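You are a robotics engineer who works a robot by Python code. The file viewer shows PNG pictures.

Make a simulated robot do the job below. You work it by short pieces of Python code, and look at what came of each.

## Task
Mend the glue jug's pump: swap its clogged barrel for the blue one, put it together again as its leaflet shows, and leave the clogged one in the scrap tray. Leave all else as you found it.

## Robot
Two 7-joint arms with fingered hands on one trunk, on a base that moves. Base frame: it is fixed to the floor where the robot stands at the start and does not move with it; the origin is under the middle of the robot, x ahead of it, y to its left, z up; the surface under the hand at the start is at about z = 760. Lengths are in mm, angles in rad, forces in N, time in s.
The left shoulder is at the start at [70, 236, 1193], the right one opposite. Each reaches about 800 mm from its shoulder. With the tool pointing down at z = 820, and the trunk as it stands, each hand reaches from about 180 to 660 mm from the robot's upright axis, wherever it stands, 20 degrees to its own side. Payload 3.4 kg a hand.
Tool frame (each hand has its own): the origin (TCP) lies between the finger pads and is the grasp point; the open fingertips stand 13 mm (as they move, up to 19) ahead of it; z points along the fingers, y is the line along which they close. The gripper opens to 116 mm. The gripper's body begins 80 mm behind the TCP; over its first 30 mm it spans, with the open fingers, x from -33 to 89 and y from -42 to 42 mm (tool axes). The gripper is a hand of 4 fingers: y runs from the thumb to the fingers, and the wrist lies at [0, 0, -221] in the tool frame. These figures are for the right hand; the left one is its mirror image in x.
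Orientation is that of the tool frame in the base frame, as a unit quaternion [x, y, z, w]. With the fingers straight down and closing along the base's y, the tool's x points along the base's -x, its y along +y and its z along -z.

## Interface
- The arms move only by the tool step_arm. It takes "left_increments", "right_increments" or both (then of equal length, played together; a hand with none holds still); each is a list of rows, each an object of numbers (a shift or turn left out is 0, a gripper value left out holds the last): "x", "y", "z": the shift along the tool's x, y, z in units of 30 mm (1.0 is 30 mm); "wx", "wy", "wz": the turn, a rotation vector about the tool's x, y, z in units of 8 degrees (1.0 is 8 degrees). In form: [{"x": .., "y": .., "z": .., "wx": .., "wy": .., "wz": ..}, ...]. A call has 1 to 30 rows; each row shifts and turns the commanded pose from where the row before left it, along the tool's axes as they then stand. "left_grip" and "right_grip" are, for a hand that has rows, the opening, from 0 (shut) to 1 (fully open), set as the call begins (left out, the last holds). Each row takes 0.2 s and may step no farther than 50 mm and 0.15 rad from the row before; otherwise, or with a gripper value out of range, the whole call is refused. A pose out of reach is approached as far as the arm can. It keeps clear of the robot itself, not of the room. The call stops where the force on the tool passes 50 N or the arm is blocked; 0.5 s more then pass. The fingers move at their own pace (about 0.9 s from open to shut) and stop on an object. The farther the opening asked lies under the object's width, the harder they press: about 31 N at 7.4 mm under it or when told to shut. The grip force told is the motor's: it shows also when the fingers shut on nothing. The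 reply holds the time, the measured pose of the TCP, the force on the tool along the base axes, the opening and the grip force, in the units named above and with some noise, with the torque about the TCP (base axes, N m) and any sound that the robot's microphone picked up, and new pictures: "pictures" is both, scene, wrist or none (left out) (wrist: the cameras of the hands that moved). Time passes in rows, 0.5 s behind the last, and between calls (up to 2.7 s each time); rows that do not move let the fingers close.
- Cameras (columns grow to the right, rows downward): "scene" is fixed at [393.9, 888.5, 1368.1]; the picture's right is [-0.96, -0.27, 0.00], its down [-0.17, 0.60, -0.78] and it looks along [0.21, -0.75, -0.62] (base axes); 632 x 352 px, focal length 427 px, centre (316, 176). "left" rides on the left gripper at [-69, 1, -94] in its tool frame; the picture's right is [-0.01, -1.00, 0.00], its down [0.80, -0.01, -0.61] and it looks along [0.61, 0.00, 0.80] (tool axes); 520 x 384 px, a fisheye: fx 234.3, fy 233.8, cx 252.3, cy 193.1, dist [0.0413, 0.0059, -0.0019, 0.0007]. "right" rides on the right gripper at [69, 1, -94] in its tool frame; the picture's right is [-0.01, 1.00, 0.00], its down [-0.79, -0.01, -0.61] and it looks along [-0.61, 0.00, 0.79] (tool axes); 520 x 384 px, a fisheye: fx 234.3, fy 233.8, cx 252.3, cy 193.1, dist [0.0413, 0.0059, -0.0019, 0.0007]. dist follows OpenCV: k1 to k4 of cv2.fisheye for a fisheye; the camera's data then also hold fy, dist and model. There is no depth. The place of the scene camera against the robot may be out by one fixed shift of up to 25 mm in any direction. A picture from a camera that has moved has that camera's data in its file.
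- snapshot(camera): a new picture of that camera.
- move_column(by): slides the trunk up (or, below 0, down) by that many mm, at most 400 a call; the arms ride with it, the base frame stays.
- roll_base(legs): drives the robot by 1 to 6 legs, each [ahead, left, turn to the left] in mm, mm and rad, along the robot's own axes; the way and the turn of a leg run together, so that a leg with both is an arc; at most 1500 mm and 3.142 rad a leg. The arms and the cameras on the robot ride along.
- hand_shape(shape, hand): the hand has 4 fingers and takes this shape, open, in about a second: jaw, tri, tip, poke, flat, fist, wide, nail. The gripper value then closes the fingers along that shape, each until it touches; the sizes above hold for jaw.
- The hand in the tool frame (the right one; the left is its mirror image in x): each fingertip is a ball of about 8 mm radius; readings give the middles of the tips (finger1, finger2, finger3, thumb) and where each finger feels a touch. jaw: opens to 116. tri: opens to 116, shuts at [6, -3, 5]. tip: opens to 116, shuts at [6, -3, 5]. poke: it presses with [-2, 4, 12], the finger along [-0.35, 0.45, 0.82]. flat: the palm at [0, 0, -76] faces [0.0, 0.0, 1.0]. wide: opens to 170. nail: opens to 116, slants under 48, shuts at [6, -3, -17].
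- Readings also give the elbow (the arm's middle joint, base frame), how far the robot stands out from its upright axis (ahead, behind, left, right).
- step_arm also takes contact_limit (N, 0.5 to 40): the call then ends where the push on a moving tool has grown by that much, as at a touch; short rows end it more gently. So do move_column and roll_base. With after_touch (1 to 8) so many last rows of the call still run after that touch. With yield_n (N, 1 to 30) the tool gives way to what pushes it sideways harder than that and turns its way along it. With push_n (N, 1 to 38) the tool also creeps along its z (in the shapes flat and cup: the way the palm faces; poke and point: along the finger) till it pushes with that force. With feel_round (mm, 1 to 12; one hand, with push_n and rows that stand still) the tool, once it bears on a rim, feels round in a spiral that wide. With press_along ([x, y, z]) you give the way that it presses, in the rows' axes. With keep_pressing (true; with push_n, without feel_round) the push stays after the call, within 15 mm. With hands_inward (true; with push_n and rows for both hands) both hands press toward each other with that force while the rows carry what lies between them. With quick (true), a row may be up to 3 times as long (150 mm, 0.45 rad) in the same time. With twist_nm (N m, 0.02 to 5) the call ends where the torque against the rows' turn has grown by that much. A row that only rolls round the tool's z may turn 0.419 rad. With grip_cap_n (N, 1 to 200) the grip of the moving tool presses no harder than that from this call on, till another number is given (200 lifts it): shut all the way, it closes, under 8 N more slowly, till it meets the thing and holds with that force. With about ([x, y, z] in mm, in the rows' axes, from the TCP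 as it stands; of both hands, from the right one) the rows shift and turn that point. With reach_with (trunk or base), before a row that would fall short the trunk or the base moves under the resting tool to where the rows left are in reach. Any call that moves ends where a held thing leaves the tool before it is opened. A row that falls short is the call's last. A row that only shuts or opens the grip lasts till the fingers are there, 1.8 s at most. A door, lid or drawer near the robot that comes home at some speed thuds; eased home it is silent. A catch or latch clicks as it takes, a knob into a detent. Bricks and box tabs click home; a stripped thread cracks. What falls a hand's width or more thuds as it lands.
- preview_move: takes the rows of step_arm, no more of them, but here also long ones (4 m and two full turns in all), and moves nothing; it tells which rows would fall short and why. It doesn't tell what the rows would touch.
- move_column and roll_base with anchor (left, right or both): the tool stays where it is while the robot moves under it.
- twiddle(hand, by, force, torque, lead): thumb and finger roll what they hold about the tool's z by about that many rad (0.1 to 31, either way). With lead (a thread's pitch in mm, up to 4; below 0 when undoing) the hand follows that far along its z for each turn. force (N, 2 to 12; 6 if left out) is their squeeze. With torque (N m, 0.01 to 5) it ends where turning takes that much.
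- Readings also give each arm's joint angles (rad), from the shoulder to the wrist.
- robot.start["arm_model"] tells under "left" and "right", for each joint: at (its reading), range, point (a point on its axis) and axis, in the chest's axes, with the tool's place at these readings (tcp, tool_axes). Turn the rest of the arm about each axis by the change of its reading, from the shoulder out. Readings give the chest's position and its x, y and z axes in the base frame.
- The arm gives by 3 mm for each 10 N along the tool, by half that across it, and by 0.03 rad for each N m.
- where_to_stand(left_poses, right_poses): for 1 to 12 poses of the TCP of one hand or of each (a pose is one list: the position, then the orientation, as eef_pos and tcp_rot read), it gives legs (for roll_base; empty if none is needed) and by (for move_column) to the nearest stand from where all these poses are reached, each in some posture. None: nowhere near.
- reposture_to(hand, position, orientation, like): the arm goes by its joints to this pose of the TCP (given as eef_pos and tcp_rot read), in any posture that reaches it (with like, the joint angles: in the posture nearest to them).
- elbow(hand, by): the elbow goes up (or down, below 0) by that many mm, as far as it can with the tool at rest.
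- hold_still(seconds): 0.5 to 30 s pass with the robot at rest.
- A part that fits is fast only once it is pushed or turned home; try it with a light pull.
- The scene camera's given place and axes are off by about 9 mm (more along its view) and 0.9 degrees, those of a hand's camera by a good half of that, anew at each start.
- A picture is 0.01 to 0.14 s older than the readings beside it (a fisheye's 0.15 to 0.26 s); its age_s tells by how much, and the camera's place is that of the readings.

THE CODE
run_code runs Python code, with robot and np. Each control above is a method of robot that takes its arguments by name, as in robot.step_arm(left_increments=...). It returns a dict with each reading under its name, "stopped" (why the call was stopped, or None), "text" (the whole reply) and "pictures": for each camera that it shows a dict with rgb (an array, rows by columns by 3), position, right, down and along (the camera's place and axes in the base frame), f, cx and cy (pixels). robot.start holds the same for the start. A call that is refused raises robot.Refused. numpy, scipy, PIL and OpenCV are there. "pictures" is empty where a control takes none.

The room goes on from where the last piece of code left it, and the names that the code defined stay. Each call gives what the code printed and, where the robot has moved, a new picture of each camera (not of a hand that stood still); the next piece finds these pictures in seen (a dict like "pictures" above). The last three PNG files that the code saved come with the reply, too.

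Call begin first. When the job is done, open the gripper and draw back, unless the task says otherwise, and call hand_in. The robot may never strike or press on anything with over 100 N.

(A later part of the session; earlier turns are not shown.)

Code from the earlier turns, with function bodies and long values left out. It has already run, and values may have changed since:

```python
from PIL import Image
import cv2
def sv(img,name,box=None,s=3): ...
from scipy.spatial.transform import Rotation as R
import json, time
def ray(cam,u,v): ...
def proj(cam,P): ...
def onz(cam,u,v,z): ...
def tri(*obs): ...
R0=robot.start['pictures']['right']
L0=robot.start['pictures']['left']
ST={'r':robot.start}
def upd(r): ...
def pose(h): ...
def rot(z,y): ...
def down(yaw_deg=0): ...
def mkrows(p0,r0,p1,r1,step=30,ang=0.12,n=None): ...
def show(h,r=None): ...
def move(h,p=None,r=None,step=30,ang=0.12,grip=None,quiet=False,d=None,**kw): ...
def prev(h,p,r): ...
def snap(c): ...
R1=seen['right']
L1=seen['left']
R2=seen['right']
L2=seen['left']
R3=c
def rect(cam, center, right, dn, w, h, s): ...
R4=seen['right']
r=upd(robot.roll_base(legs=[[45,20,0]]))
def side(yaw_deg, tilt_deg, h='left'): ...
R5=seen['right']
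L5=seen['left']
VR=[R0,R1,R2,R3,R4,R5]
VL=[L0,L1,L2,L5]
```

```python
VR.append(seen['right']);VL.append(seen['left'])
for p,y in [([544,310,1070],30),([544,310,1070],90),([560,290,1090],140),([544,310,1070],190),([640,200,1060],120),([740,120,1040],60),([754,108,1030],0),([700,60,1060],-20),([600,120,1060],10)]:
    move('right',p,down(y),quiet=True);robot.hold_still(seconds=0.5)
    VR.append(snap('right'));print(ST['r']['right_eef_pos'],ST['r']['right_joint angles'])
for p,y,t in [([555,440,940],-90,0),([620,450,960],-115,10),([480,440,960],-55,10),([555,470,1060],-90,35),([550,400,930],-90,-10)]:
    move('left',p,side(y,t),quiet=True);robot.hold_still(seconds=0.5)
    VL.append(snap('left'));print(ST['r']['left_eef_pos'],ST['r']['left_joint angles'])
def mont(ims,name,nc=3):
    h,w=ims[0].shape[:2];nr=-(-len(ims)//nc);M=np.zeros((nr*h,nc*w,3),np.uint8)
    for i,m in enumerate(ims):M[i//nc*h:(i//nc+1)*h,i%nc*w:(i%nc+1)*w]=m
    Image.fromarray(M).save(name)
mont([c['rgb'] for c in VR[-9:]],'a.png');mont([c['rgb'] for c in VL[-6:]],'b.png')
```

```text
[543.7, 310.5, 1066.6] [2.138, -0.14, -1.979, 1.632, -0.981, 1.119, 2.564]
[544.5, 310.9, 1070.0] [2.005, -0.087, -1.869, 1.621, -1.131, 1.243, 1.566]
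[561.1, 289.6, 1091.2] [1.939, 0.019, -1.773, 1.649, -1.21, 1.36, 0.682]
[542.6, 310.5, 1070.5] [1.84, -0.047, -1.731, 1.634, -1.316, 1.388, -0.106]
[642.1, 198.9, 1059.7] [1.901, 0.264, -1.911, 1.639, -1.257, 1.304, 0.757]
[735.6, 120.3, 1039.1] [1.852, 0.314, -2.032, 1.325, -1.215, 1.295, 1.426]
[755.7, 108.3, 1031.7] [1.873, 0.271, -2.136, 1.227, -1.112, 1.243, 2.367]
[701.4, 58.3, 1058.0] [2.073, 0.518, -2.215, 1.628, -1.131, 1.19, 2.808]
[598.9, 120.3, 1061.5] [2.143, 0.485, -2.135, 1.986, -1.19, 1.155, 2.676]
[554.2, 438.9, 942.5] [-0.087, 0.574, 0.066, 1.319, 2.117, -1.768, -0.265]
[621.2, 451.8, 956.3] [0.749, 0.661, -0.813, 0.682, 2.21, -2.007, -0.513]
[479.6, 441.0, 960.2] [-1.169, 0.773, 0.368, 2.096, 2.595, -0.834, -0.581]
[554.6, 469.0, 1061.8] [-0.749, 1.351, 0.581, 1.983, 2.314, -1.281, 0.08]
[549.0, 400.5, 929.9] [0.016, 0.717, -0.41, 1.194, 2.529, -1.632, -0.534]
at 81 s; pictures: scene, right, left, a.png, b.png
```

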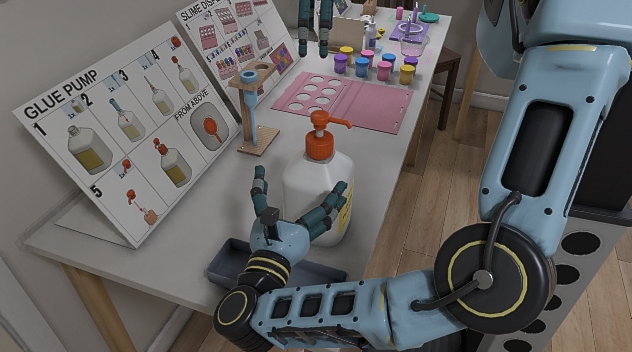

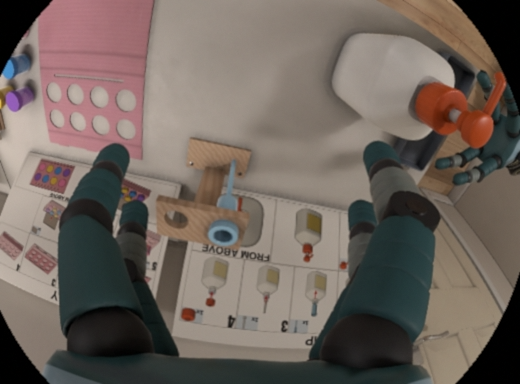

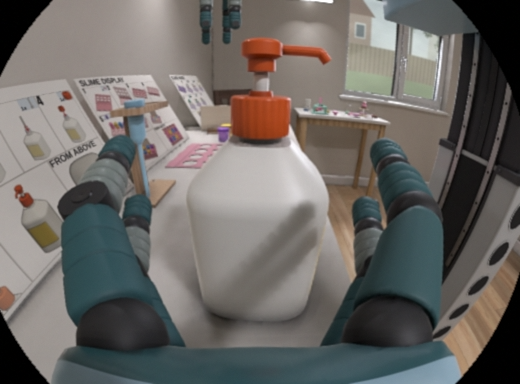

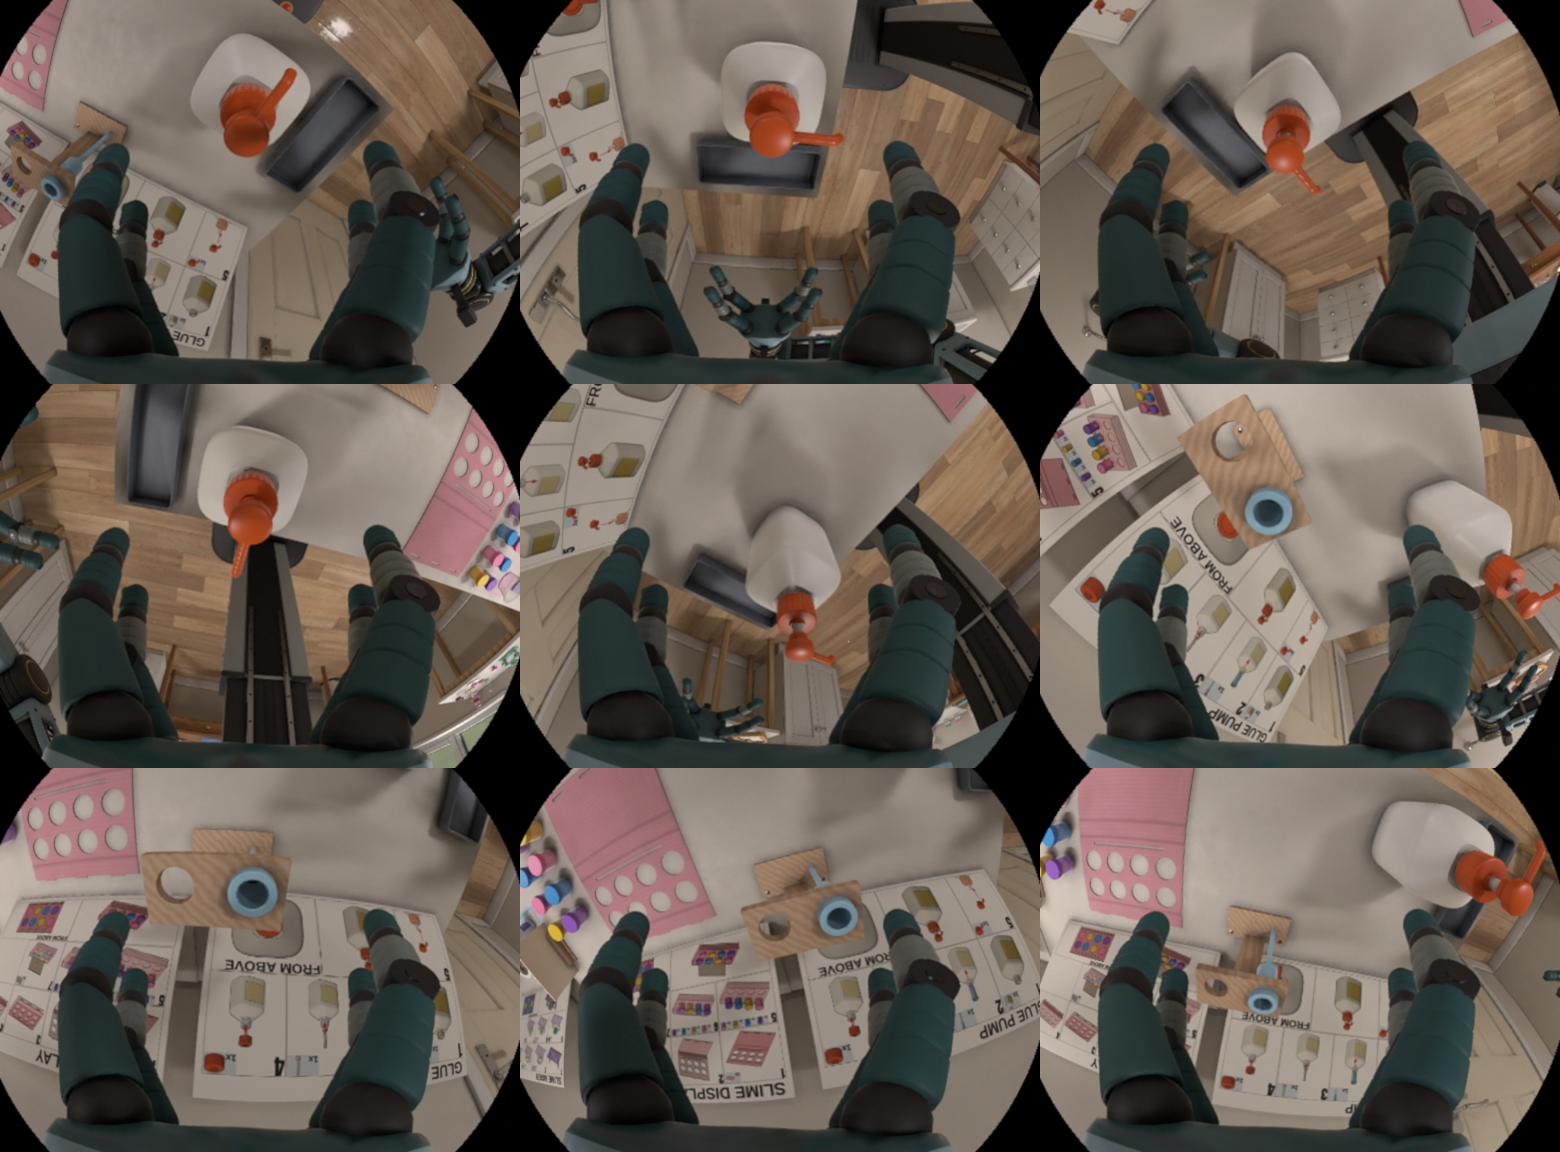

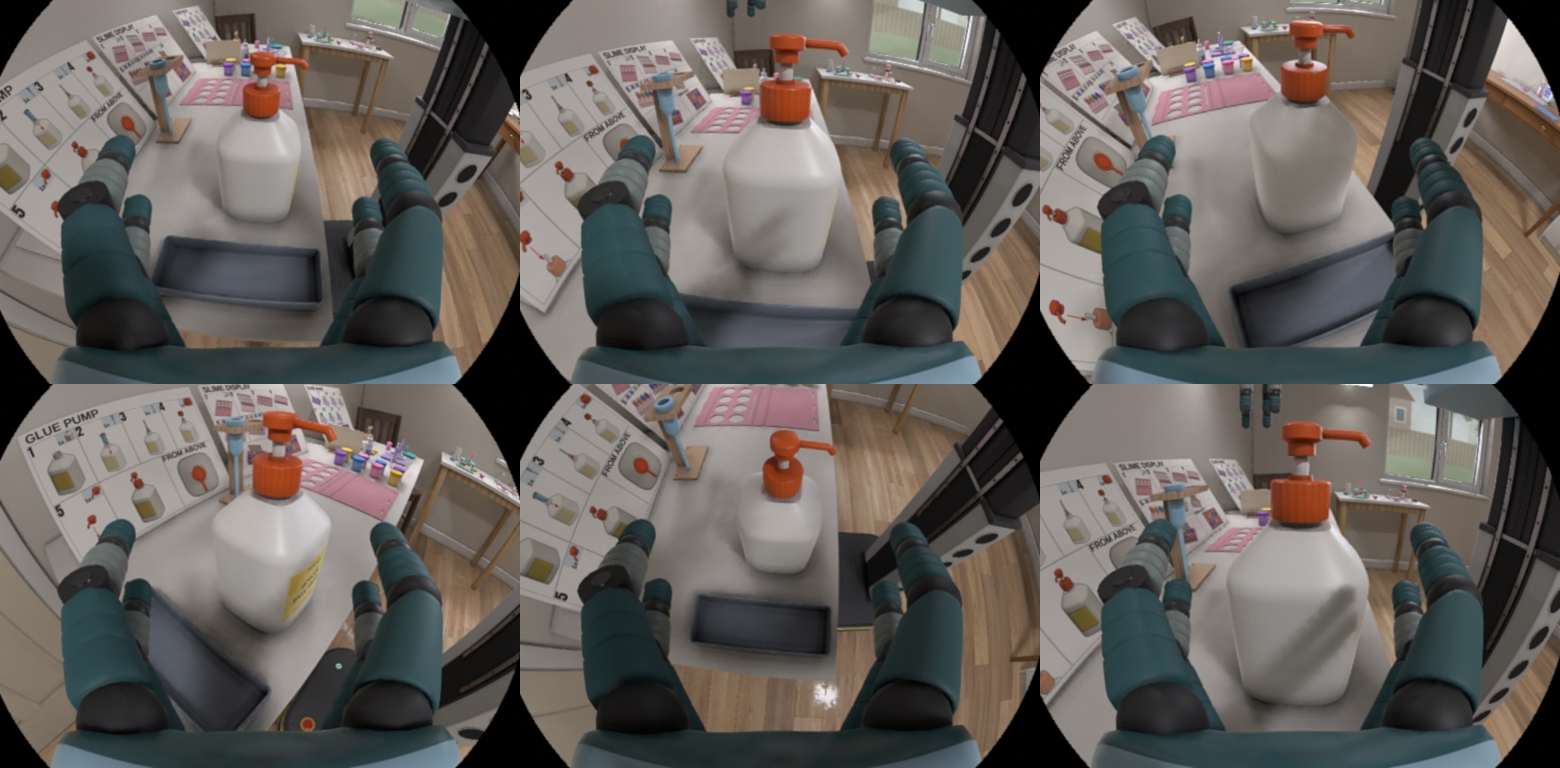

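```python
from scipy.optimize import least_squares
def rays_cam(cam,uv):
    x=(uv[:,0]-cam['cx'])/cam['f']; y=(uv[:,1]-cam['cy'])/cam.get('fy',cam['f'])
    if cam.get('model')!='fisheye':
        d=np.stack([x,y,np.ones_like(x)],1);return d/np.linalg.norm(d,axis=1)[:,None]
    td=np.hypot(x,y)+1e-12;k=cam['dist'];t=td.copy()
    for _ in range(12):
        t-=(t*(1+k[0]*t**2+k[1]*t**4+k[2]*t**6+k[3]*t**8)-td)/(1+3*k[0]*t**2+5*k[1]*t**4+7*k[2]*t**6+9*k[3]*t**8)
    s=np.sin(t)/td
    return np.stack([x*s,y*s,np.cos(t)],1)
def camM(c):
    M=np.stack([c['right'],c['down'],c['along']],1);U,_,Vt=np.linalg.svd(M);return U@Vt
def handmask(views):
    A=np.stack([v['rgb'].astype(float) for v in views]);sd=A.std(0).mean(2)
    m=cv2.GaussianBlur(sd,(0,0),2)<13
    return cv2.dilate(m.astype(np.uint8),np.ones((13,13)))==0
mR=handmask(VR);mL=handmask(VL)
sift=cv2.SIFT_create(contrastThreshold=0.02)
def feats(c,m):
    g=cv2.resize(cv2.cvtColor(c['rgb'],cv2.COLOR_RGB2GRAY),None,fx=2,fy=2,interpolation=cv2.INTER_CUBIC)
    k,d=sift.detectAndCompute(g,cv2.resize(m.astype(np.uint8)*255,None,fx=2,fy=2,interpolation=cv2.INTER_NEAREST))
    uv=(np.array([p.pt for p in k])+0.5)/2-0.5-0.125
    return rays_cam(c,uv),d
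ALL=[(0,c) for c in VR]+[(1,c) for c in VL]
FT=[feats(c,[mR,mL][k]) for k,c in ALL]
bf=cv2.BFMatcher()
def epi(p1,d1,p2,d2):
    b=p2-p1;n=np.cross(d1,d2);w=(n*b).sum(-1)
    return w/np.sqrt((np.cross(b,d1)**2).sum(-1)+(np.cross(b,d2)**2).sum(-1))
MT=[]
for i in range(len(ALL)):
  for j in range(i+1,len(ALL)):
    ms=[a for a,b in bf.knnMatch(FT[i][1],FT[j][1],k=2) if a.distance<0.72*b.distance]
    if len(ms)<6: continue
    a=FT[i][0][[m.queryIdx for m in ms]];b=FT[j][0][[m.trainIdx for m in ms]]
    ci,cj=ALL[i][1],ALL[j][1]
    e=epi(ci['position'],a@camM(ci).T,cj['position'],b@camM(cj).T)
    ok=np.abs(e)<0.03
    if ok.sum()>=6: MT.append((i,j,a[ok],b[ok]))
print(len(MT),sum(len(m[2]) for m in MT),[ (i,j,len(a)) for i,j,a,b in MT if ALL[i][0]!=ALL[j][0]])
N=len(ALL);CM=[camM(c) for k,c in ALL]
def resid(x):
    P=[];Ms=[]
    for i,(k,c) in enumerate(ALL):
        m=x[6*k:6*k+6];n=x[12+6*i:18+6*i]
        P.append(c['position']+CM[i]@(m[:3]+n[:3]));Ms.append(CM[i]@R.from_rotvec((m[3:]+n[3:])*1e-3).as_matrix())
    e=np.concatenate([epi(P[i],a@Ms[i].T,P[j],b@Ms[j].T) for i,j,a,b in MT])/0.0015
    e=np.sign(e)*np.sqrt(np.log1p(e**2))
    return np.concatenate([e,x[:12]/np.tile([4,4,4,8,8,8],2),x[12:]/np.tile([.5,.5,.5,1.5,1.5,1.5],N)*1.5])
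t=time.time();sol=least_squares(resid,np.zeros(12+6*N),max_nfev=25);print(time.time()-t)
print(sol.x[:12].reshape(2,6));print(np.abs(resid(np.zeros(12+6*N))).mean(),np.abs(sol.fun).mean())
print(np.sqrt(np.diag(np.linalg.inv(sol.jac.T@sol.jac)))[:12].reshape(2,6));print(sol.x[12:].reshape(-1,6).std(0))
```

```text
260 13945 [(0, 20, 9), (0, 21, 14), (0, 22, 14), (0, 23, 12), (0, 24, 33), (0, 25, 13), (1, 20, 26), (1, 21, 29), (1, 22, 19), (1, 23, 34), (1, 24, 49), (1, 25, 37), (2, 20, 64), (2, 21, 53), (2, 22, 17), (2, 23, 85), (2, 24, 75), (2, 25, 39), (3, 20, 31), (3, 21, 47), (3, 22, 33), (3, 23, 37), (3, 24, 55), (3, 25, 30), (4, 20, 43), (4, 21, 61), (4, 22, 21), (4, 23, 51), (4, 24, 80), (4, 25, 46), (5, 20, 49), (5, 21, 53), (5, 22, 29), (5, 23, 57), (5, 24, 80), (5, 25, 47), (6, 16, 6), (6, 17, 6), (6, 18, 7), (6, 19, 6), (6, 20, 89), (6, 21, 69), (6, 22, 37), (6, 23, 163), (6, 24, 108), (6, 25, 55), (7, 16, 20), (7, 17, 12), (7, 18, 11), (7, 19, 8), (7, 20, 40), (7, 21, 23), (7, 22, 11), (7, 23, 63), (7, 24, 45), (7, 25, 18), (8, 16, 21), (8, 17, 26), (8, 18, 20), (8, 19, 17), (8, 20, 27), (8, 21, 21), (8, 22, 18), (8, 23, 56), (8, 24, 32), (8, 25, 11), (9, 16, 15), (9, 17, 28), (9, 18, 23), (9, 19, 22), (9, 21, 8), (9, 22, 8), (9, 24, 12), (10, 16, 32), (10, 17, 36), (10, 18, 31), (10, 19, 24), (10, 20, 22), (10, 21, 14), (10, 22, 16), (10, 23, 9), (10, 24, 13), (10, 25, 14), (11, 16, 7), (11, 17, 9), (11, 19, 6), (11, 20, 17), (11, 21, 19), (11, 22, 12), (11, 23, 26), (11, 24, 29), (11, 25, 15), (12, 16, 6), (12, 17, 9), (12, 20, 46), (12, 21, 27), (12, 22, 20), (12, 23, 48), (12, 24, 37), (12, 25, 24), (13, 20, 19), (13, 21, 19), (13, 22, 13), (13, 23, 26), (13, 24, 32), (13, 25, 23), (14, 20, 47), (14, 21, 21), (14, 22, 21), (14, 23, 59), (14, 24, 56), (14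, 25, 20), (15, 20, 55), (15, 21, 54), (15, 22, 32), (15, 23, 64), (15, 24, 82), (15, 25, 46)]
181.7604742050171
[[ 3.838 -2.618  3.73  -4.06  -2.751 -2.903]
 [-0.259  0.98   2.577  3.095  5.543 -0.711]]
1.0295328223775253 0.5543189596970962
[[0.16  0.267 0.307 0.345 0.464 0.461]
 [0.263 0.254 0.347 0.434 0.393 0.577]]
[0.36  0.391 0.585 1.059 1.148 0.856]
at 81 s; pictures: none, as the robot has not moved
```

```python
CAL={'right':sol.x[:6].copy(),'left':sol.x[6:12].copy()}
def fix(c,h):
    if c.get('fixed') or h=='scene':return c
    c=dict(c);M=camM(c);m=CAL[h]
    c['position']=c['position']+M@m[:3];M=M@R.from_rotvec(m[3:]*1e-3).as_matrix()
    c['right'],c['down'],c['along']=M.T;c['fixed']=True;return c
def snap(h): return fix(robot.snapshot(camera=h)['pictures'][h],h)
VRc=[fix(c,'right') for c in VR];VLc=[fix(c,'left') for c in VL]
from PIL import ImageDraw
def grid(cam,center,right,dn,w,h,s,st=10,gain=1.0):
    im=Image.fromarray(np.clip(rect(cam,center,right,dn,w,h,s)*gain,0,255).astype(np.uint8));d=ImageDraw.Draw(im,'RGBA')
    center=np.array(center,float);right=np.array(right,float);dn=np.array(dn,float)
    ax=np.abs(right).max()>0.999;ay=np.abs(dn).max()>0.999
    c0=center@right if ax else 0;c1=center@dn if ay else 0
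    sr=right.sum() if ax else 1;sd=dn.sum() if ay else 1
    for k in np.arange(np.ceil((c0-w/2)/st)*st,c0+w/2,st):
        u=(k-c0+w/2)*s;d.line([(u,0),(u,h*s)],fill=(0,255,0,60));d.text((u+2,2),'%d'%(k*sr),fill=(255,255,0,255))
    for k in np.arange(np.ceil((c1-h/2)/st)*st,c1+h/2,st):
        v=(k-c1+h/2)*s;d.line([(0,v),(w*s,v)],fill=(0,255,0,60));d.text((2,v+1),'%d'%(k*sd),fill=(255,255,0,255))
    return np.array(im)
# red centroid triangulation for a first guess
mont([grid(VLc[-1],[544,312,970],[-1,0,0],[0,0,-1],150,140,5),grid(VLc[-5],[544,312,970],[-1,0,0],[0,0,-1],150,140,5)],'a.png',2)
mont([grid(VRc[i],[544,312,1012],[0,-1,0],[-1,0,0],140,140,4) for i in (6,7,8,9,10)]+[grid(VRc[6],[544,312,890],[0,-1,0],[-1,0,0],140,140,4)],'b.png',3)
mont([grid(VRc[i],[752,85,960],[0,-1,0],[-1,0,0],140,100,5) for i in (12,13,14,15)],'c.png',2)
```

```text
at 81 s; pictures: a.png, b.png, c.png
```

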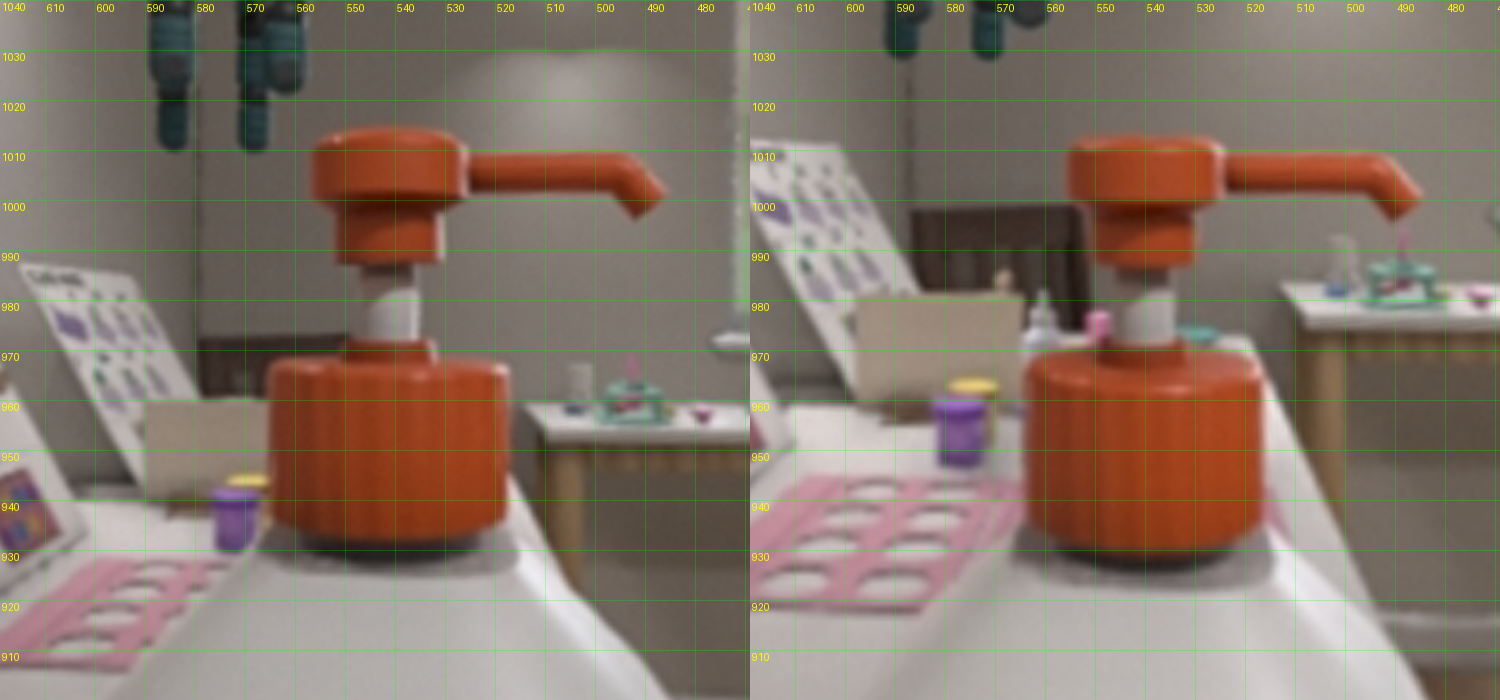

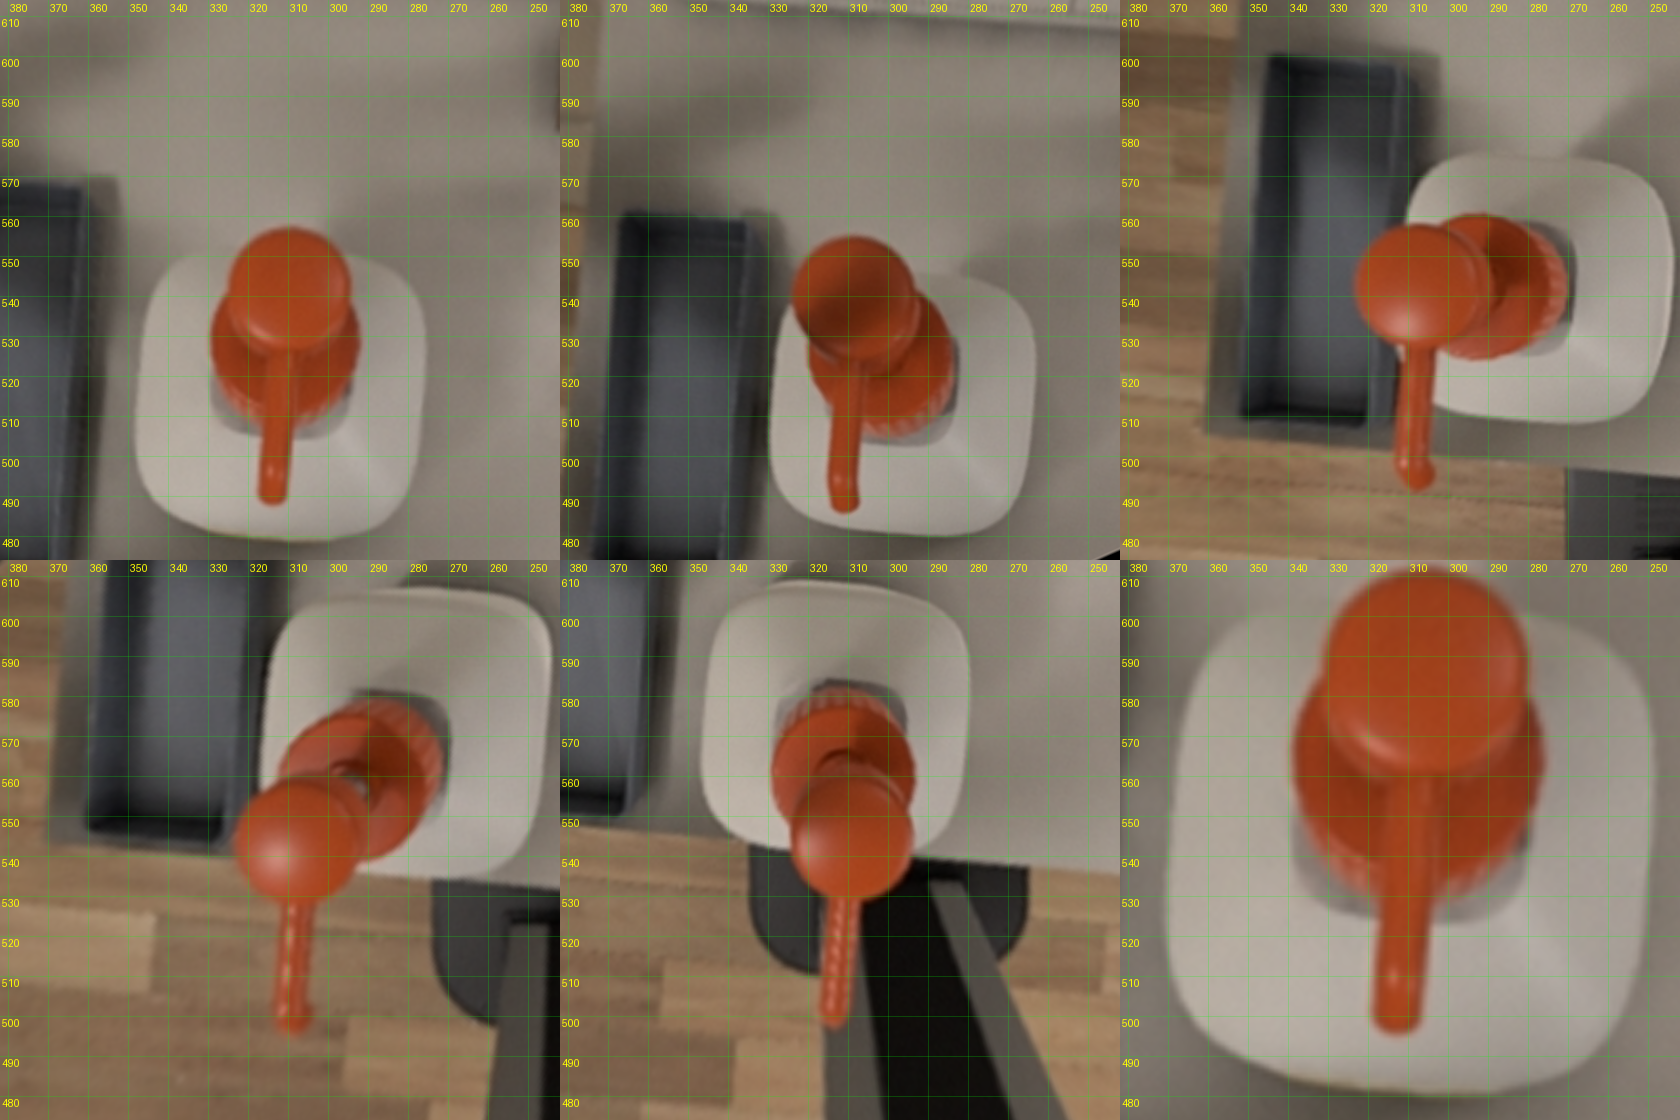

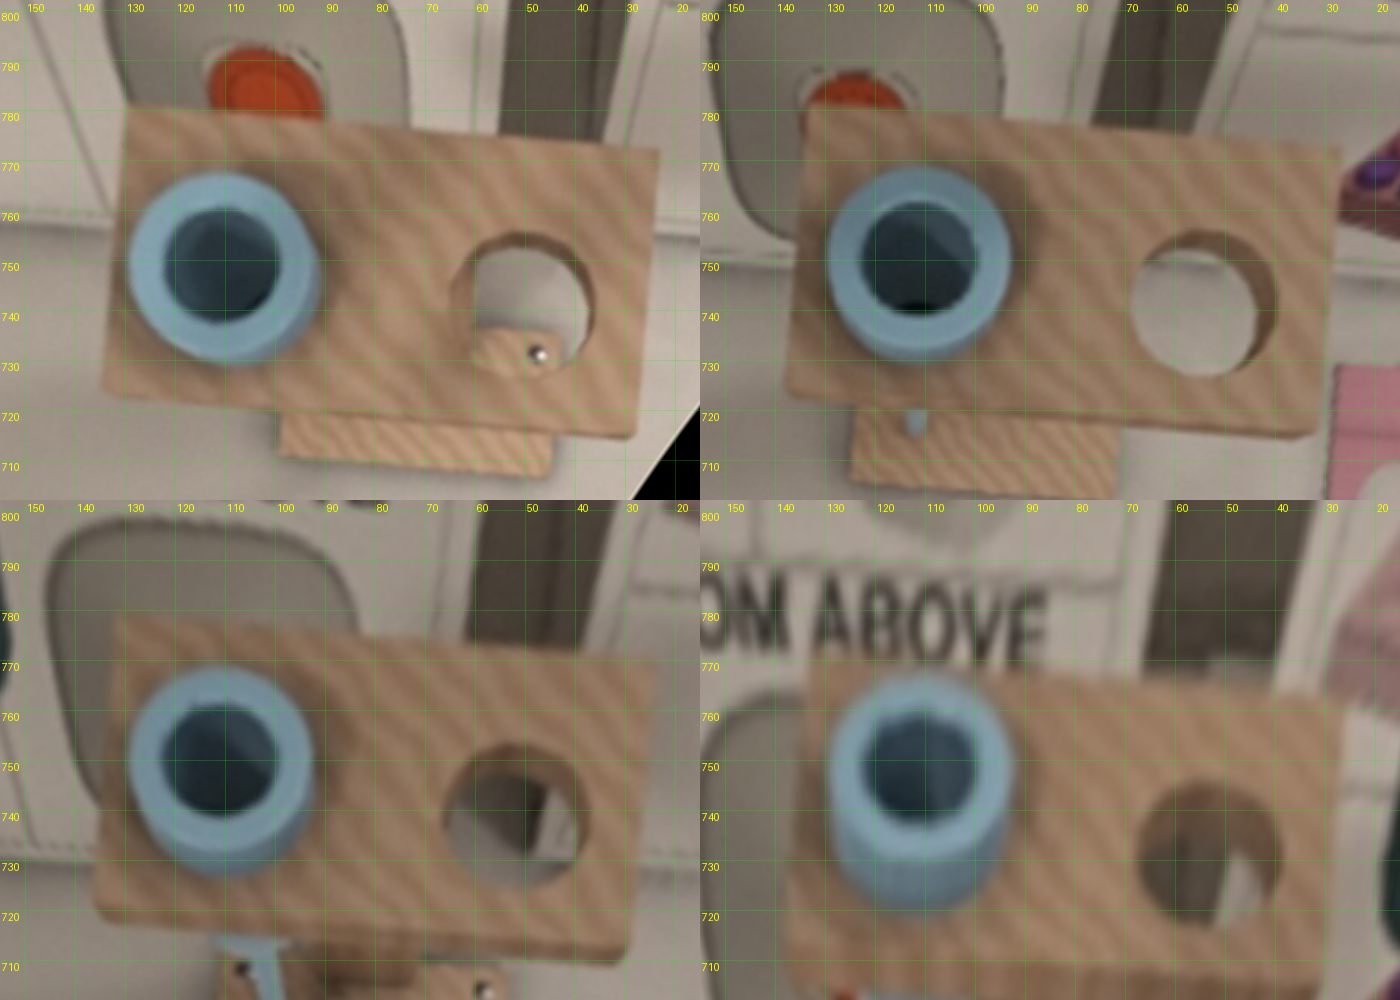

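```python
Image.fromarray(grid(VLc[-1],[542,309,870],[-1,0,0],[0,0,-1],170,260,3.5)).save('a.png')
JA=np.array([542.,309.]);JY=-4.5
def jugpose(back,z,tilt=12):
    r=side(-90+JY,tilt);a=np.radians(-90+JY)
    return [JA[0]-back*np.cos(a),JA[1]-back*np.sin(a),z],r
move('left',*jugpose(130,900))
r=upd(robot.hand_shape(shape='wide',hand='left'))
move('left',*jugpose(90,848))
print(ST['r']['left_joint angles'],ST['r']['left_elbow'])
move('right',[542,340,1100],down(86))
```

```text
left t 82.5 pos [551.4, 439.4, 899.8] z [-0.07  -0.975 -0.212] y [ 0.997 -0.071 -0.003] F [-0.3, 0.0, -0.1] T [-0.01, -0.01, 0.03] open 116.0 ff 0.0 stop None
left t 84.7 pos [548.1, 398.7, 848.6] z [-0.076 -0.976 -0.205] y [ 0.997 -0.079  0.004] F [0.5, 0.3, -0.1] T [0.01, 0.02, 0.02] open 169.6 ff 0.1 stop None
[0.103, 0.754, -0.534, 1.175, 2.239, -1.454, -0.538] [312.3, 616.7, 1071.7]
right t 87.6 pos [542.0, 340.5, 1100.1] z [ 0.001  0.001 -1.   ] y [-0.998  0.071 -0.001] F [-1.3, 0.3, 0.5] T [-0.02, -0.02, -0.02] open 116.1 ff 0.1 stop None
at 88 s; pictures: scene, right, left, a.png
```

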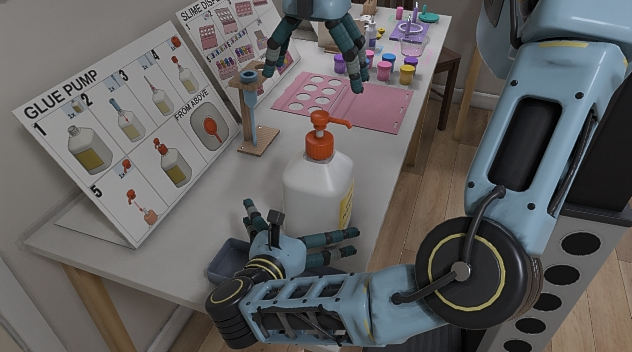

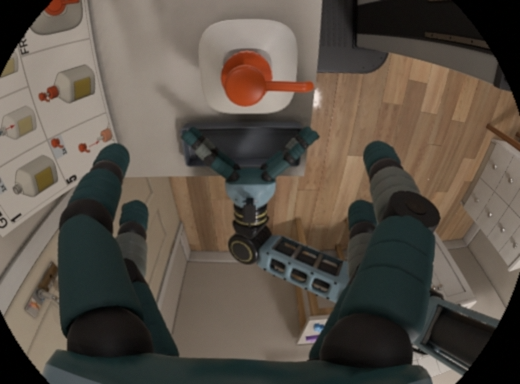

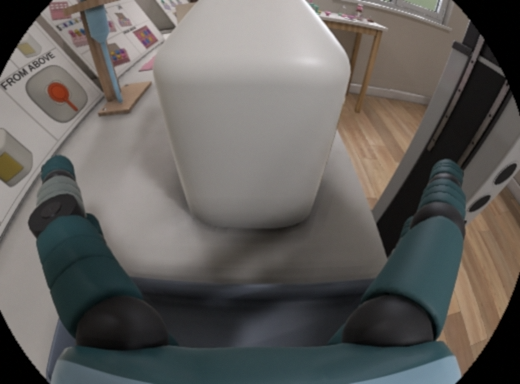

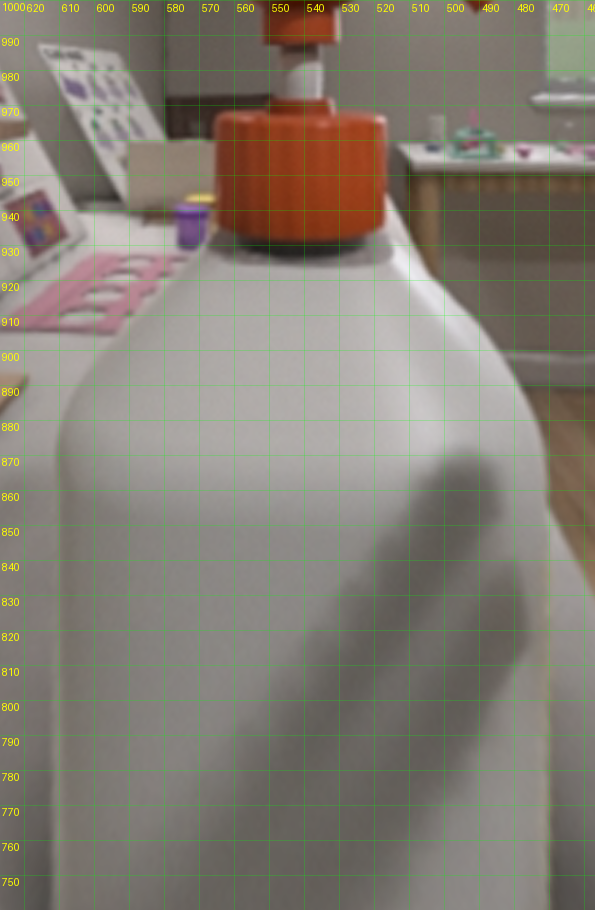

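```python
move('left',*jugpose(30,845),contact_limit=4,step=10)
c=snap('right')
Image.fromarray(grid(c,[542,360,875],[0,-1,0],[-1,0,0],260,240,4)).save('a.png')
print(ST['r']['text'])
```

```text
left t 90.6 pos [545.0, 338.2, 845.0] z [-0.071 -0.976 -0.205] y [ 0.997 -0.073  0.003] F [0.7, 0.1, 0.5] T [-0.03, -0.01, -0.02] open 169.6 ff 0.1 stop None
t: 90.6
left_eef_pos: [545.0, 338.2, 845.0]
left_tcp_rot: [0.569, 0.528, -0.461, 0.43]
left_wrist_force: [0.7, 0.1, 0.5]
left_ft_torque: [-0.03, -0.01, -0.02]
left_opening: 169.6
left_finger_force: 0.1
left_shape: wide
left_fingertips: [[-19.5, 93.7, -12.7], [19.3, 94.0, -13.2], [18.9, -94.0, -12.7], [-18.7, -94.5, -14.0]]
left_joint angles: [0.07, 0.688, -0.562, 1.293, 2.178, -1.314, -0.471]
left_elbow: [305.7, 600.9, 1055.1]
right_eef_pos: [542.1, 340.5, 1100.1]
right_tcp_rot: [-0.68, 0.733, 0.001, 0.001]
right_wrist_force: [-0.3, -0.1, 0.1]
right_ft_torque: [-0.02, 0.01, 0.0]
right_opening: 116.1
right_finger_force: 0.0
right_shape: jaw
right_fingertips: [[19.2, 64.7, 4.4], [-18.4, 65.5, 4.6], [-19.2, -66.3, 5.2], [19.0, -66.5, 4.7]]
right_joint angles: [1.967, -0.162, -1.756, 1.494, -1.155, 1.365, 1.651]
right_elbow: [514.2, 37.8, 1372.9]
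left joints allow a turn about the tool's z of: [2.618, -3.665]
trunk travel left (down, up): [-781.0, 159.0]
robot x, y, heading: [199.9, 204.4, 0.004]
stands out: [454.0, 263.0, 473.0, 295.0]
chest position: [201.3, 204.2, 1274.7]
chest axes: [[1.0, 0.002, -0.0022], [-0.002, 1.0, -0.0015], [0.0022, 0.0015, 1.0]]
at 91 s; pictures: scene, left, a.png
```

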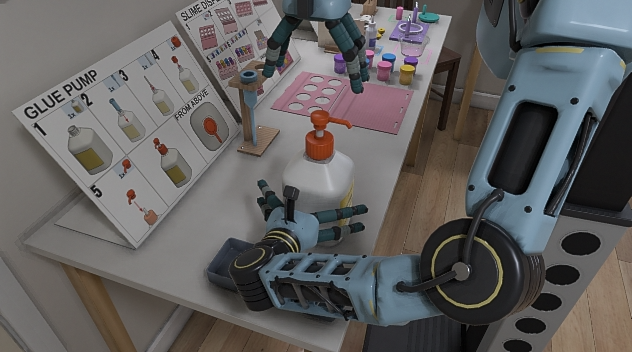

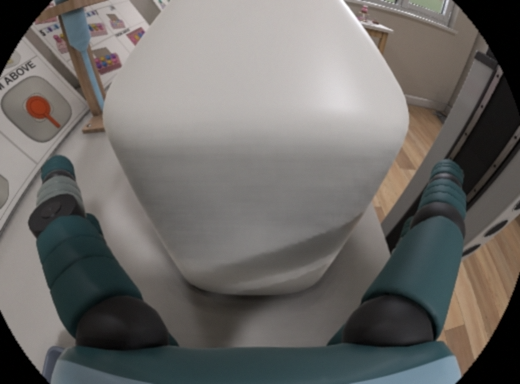

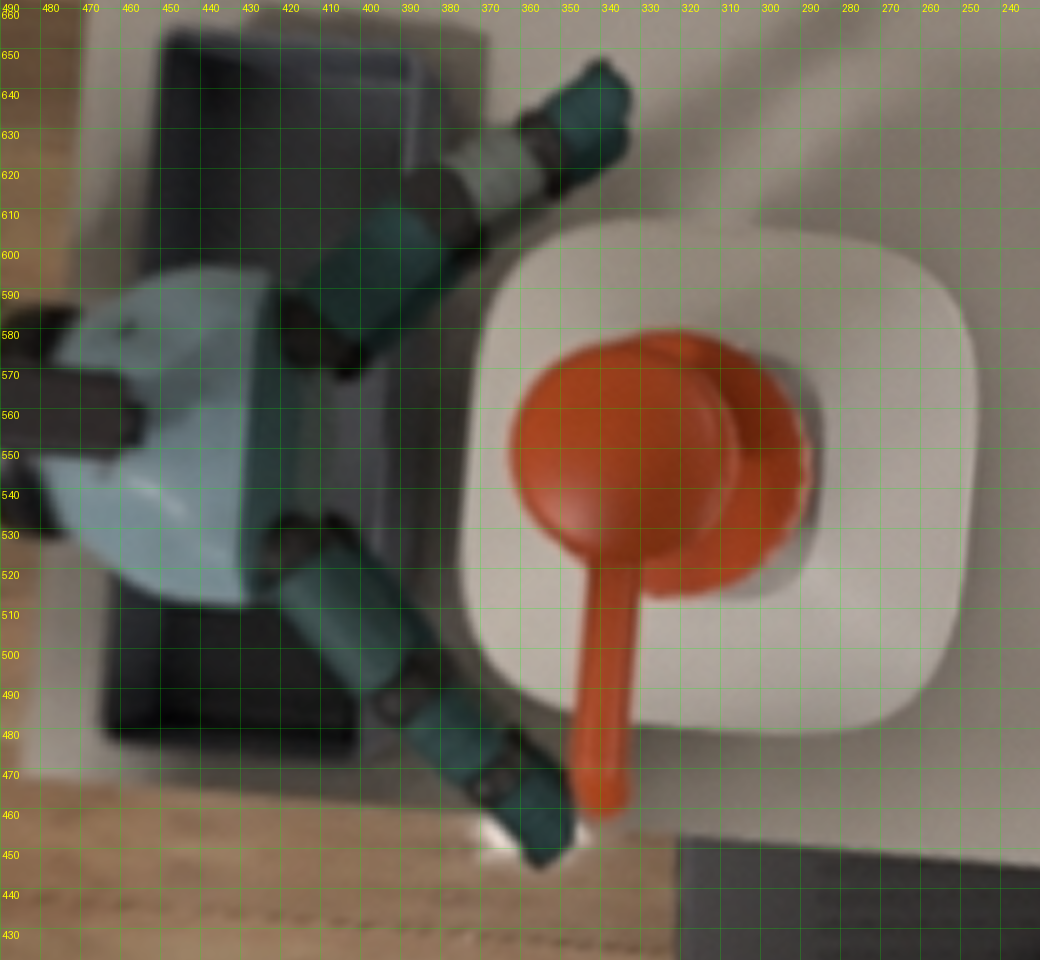

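```python
def grip(h,g,n=3,**kw):
    r=upd(robot.step_arm(**{h+'_increments':[{}]*n,h+'_grip':g},**kw));show(h)
    print('    tips',r[h+'_fingertips']);return r
for g in [0.88,0.8,0.75]:
    r=grip('left',g)
    if r['left_finger_force']>3:break
c=snap('right')
Image.fromarray(grid(c,[542,360,875],[0,-1,0],[-1,0,0],260,240,4)).save('a.png')
```

```text
left t 91.7 pos [544.8, 338.2, 845.1] z [-0.071 -0.976 -0.205] y [ 0.997 -0.073  0.003] F [-0.1, -0.8, -0.8] T [0.01, 0.0, 0.03] open 151.4 ff 0.0 stop None
    tips [[-18.5, 83.0, -6.5], [18.9, 83.3, -6.0], [19.1, -82.9, -6.2], [-18.8, -83.1, -6.0]]
left t 93.1 pos [544.8, 338.2, 845.1] z [-0.071 -0.976 -0.205] y [ 0.997 -0.073  0.003] F [0.3, -0.4, 0.3] T [0.0, -0.02, -0.02] open 135.5 ff 0.0 stop None
    tips [[-18.6, 75.9, -1.1], [18.8, 76.0, -1.8], [19.0, -75.5, -1.2], [-19.7, -76.6, -1.2]]
left t 94.6 pos [544.8, 338.2, 845.1] z [-0.073 -0.976 -0.205] y [ 0.997 -0.074  0.   ] F [-1.3, 0.2, 0.6] T [0.04, 0.01, 0.02] open 127.6 ff 0.1 stop None
    tips [[-19.4, 71.8, 1.9], [19.5, 72.7, 1.5], [19.0, -71.8, 2.3], [-18.4, -71.8, 1.9]]
at 95 s; pictures: scene, left, a.png
```

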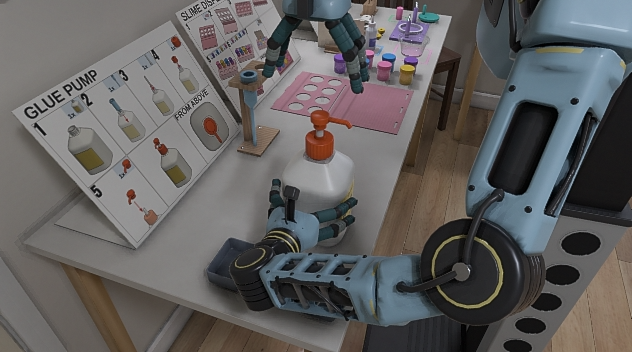

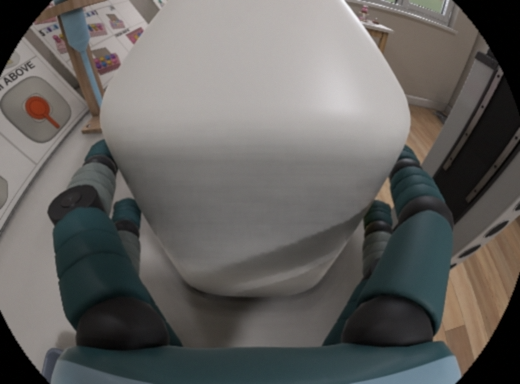

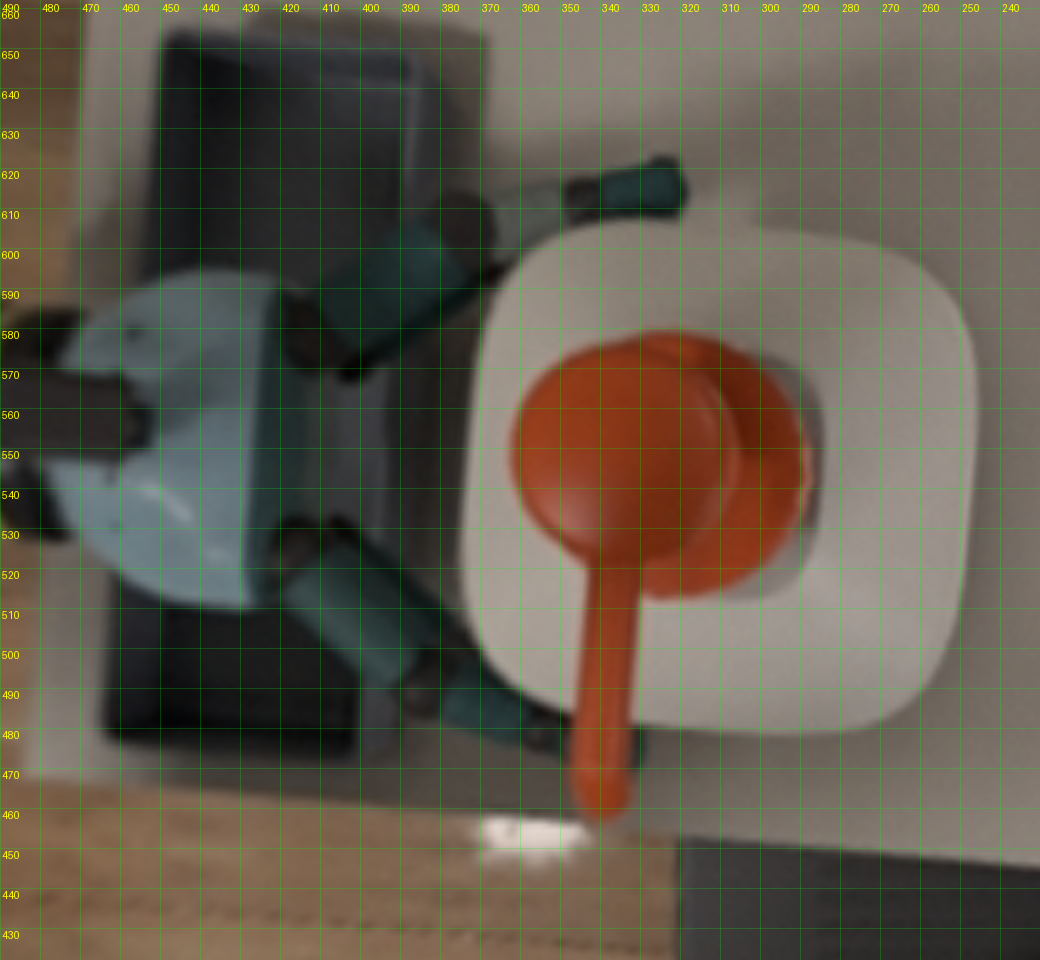

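```python
for g in [0.71,0.68,0.64]:
    r=grip('left',g)
print(r['text'])
c=snap('right')
Image.fromarray(grid(c,[542,360,875],[0,-1,0],[-1,0,0],260,240,4)).save('a.png')
```

```text
left t 95.6 pos [544.7, 338.2, 845.1] z [-0.071 -0.976 -0.205] y [ 0.997 -0.073  0.003] F [-0.4, -0.1, 0.1] T [-0.01, -0.01, 0.0] open 121.7 ff 0.0 stop None
    tips [[-19.1, 68.4, 4.2], [19.0, 68.6, 3.0], [19.4, -68.0, 3.5], [-19.2, -67.7, 3.0]]
left t 97.1 pos [545.1, 339.2, 844.2] z [-0.074 -0.975 -0.208] y [ 0.997 -0.075  0.001] F [0.4, 1.7, -0.1] T [-0.06, 0.04, 0.02] open 117.3 ff 5.5 stop None
    left_touch: [[-18.8, 58.9, 2.7], -, [18.3, -59.2, 7.3], [-18.9, -60.3, 1.2]]
    tips [[-19.3, 66.2, 5.6], [19.2, 64.5, 4.3], [19.3, -66.1, 4.7], [-18.7, -67.3, 4.3]]
left t 98.3 pos [546.3, 340.3, 843.8] z [-0.076 -0.975 -0.21 ] y [ 0.997 -0.077  0.001] F [0.5, 3.9, 1.8] T [0.07, 0.01, 0.01] open 113.3 ff 18.2 stop None
    left_touch: [[-19.5, 58.9, 4.4], [18.2, 57.1, 7.6], [17.8, -59.3, 7.2], [-19.4, -59.9, 2.3]]
    tips [[-18.8, 63.8, 5.3], [19.1, 61.7, 6.3], [18.8, -63.5, 5.2], [-18.9, -65.5, 4.1]]
t: 98.3
left_eef_pos: [546.3, 340.3, 843.8]
left_tcp_rot: [0.571, 0.528, -0.461, 0.427]
left_wrist_force: [0.5, 3.9, 1.8]
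left_mean force: [0.51, 2.95, 0.35]
left_ft_torque: [0.07, 0.01, 0.01]
left_opening: 113.3
left_finger_force: 18.2
left_shape: wide
left_fingertips: [[-18.8, 63.8, 5.3], [19.1, 61.7, 6.3], [18.8, -63.5, 5.2], [-18.9, -65.5, 4.1]]
left_touch: [[-19.5, 58.9, 4.4], [18.2, 57.1, 7.6], [17.8, -59.3, 7.2], [-19.4, -59.9, 2.3]]
left_joint angles: [0.068, 0.691, -0.56, 1.297, 2.178, -1.311, -0.468]
left_elbow: [307.1, 600.1, 1056.6]
right_eef_pos: [542.2, 340.9, 1100.1]
right_tcp_rot: [-0.68, 0.733, 0.001, 0.001]
right_wrist_force: [-0.5, 0.6, 0.5]
right_mean force: [0.05, 0.19, -0.12]
right_ft_torque: [-0.03, 0.01, 0.01]
right_opening: 116.1
right_finger_force: 0.1
right_shape: jaw
right_fingertips: [[19.2, 64.7, 4.4], [-18.4, 65.5, 4.6], [-19.2, -66.3, 5.2], [19.0, -66.5, 4.7]]
right_joint angles: [1.967, -0.161, -1.756, 1.496, -1.155, 1.365, 1.653]
right_elbow: [514.2, 37.8, 1372.9]
left joints allow a turn about the tool's z of: [2.618, -3.665]
trunk travel left (down, up): [-781.0, 159.0]
robot x, y, heading: [199.9, 204.4, 0.004]
stands out: [423.0, 263.0, 475.0, 294.0]
chest position: [201.5, 205.0, 1274.7]
chest axes: [[1.0, 0.002, -0.0023], [-0.002, 1.0, -0.0022], [0.0023, 0.0022, 1.0]]
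at 98 s; pictures: scene, left, a.png
```

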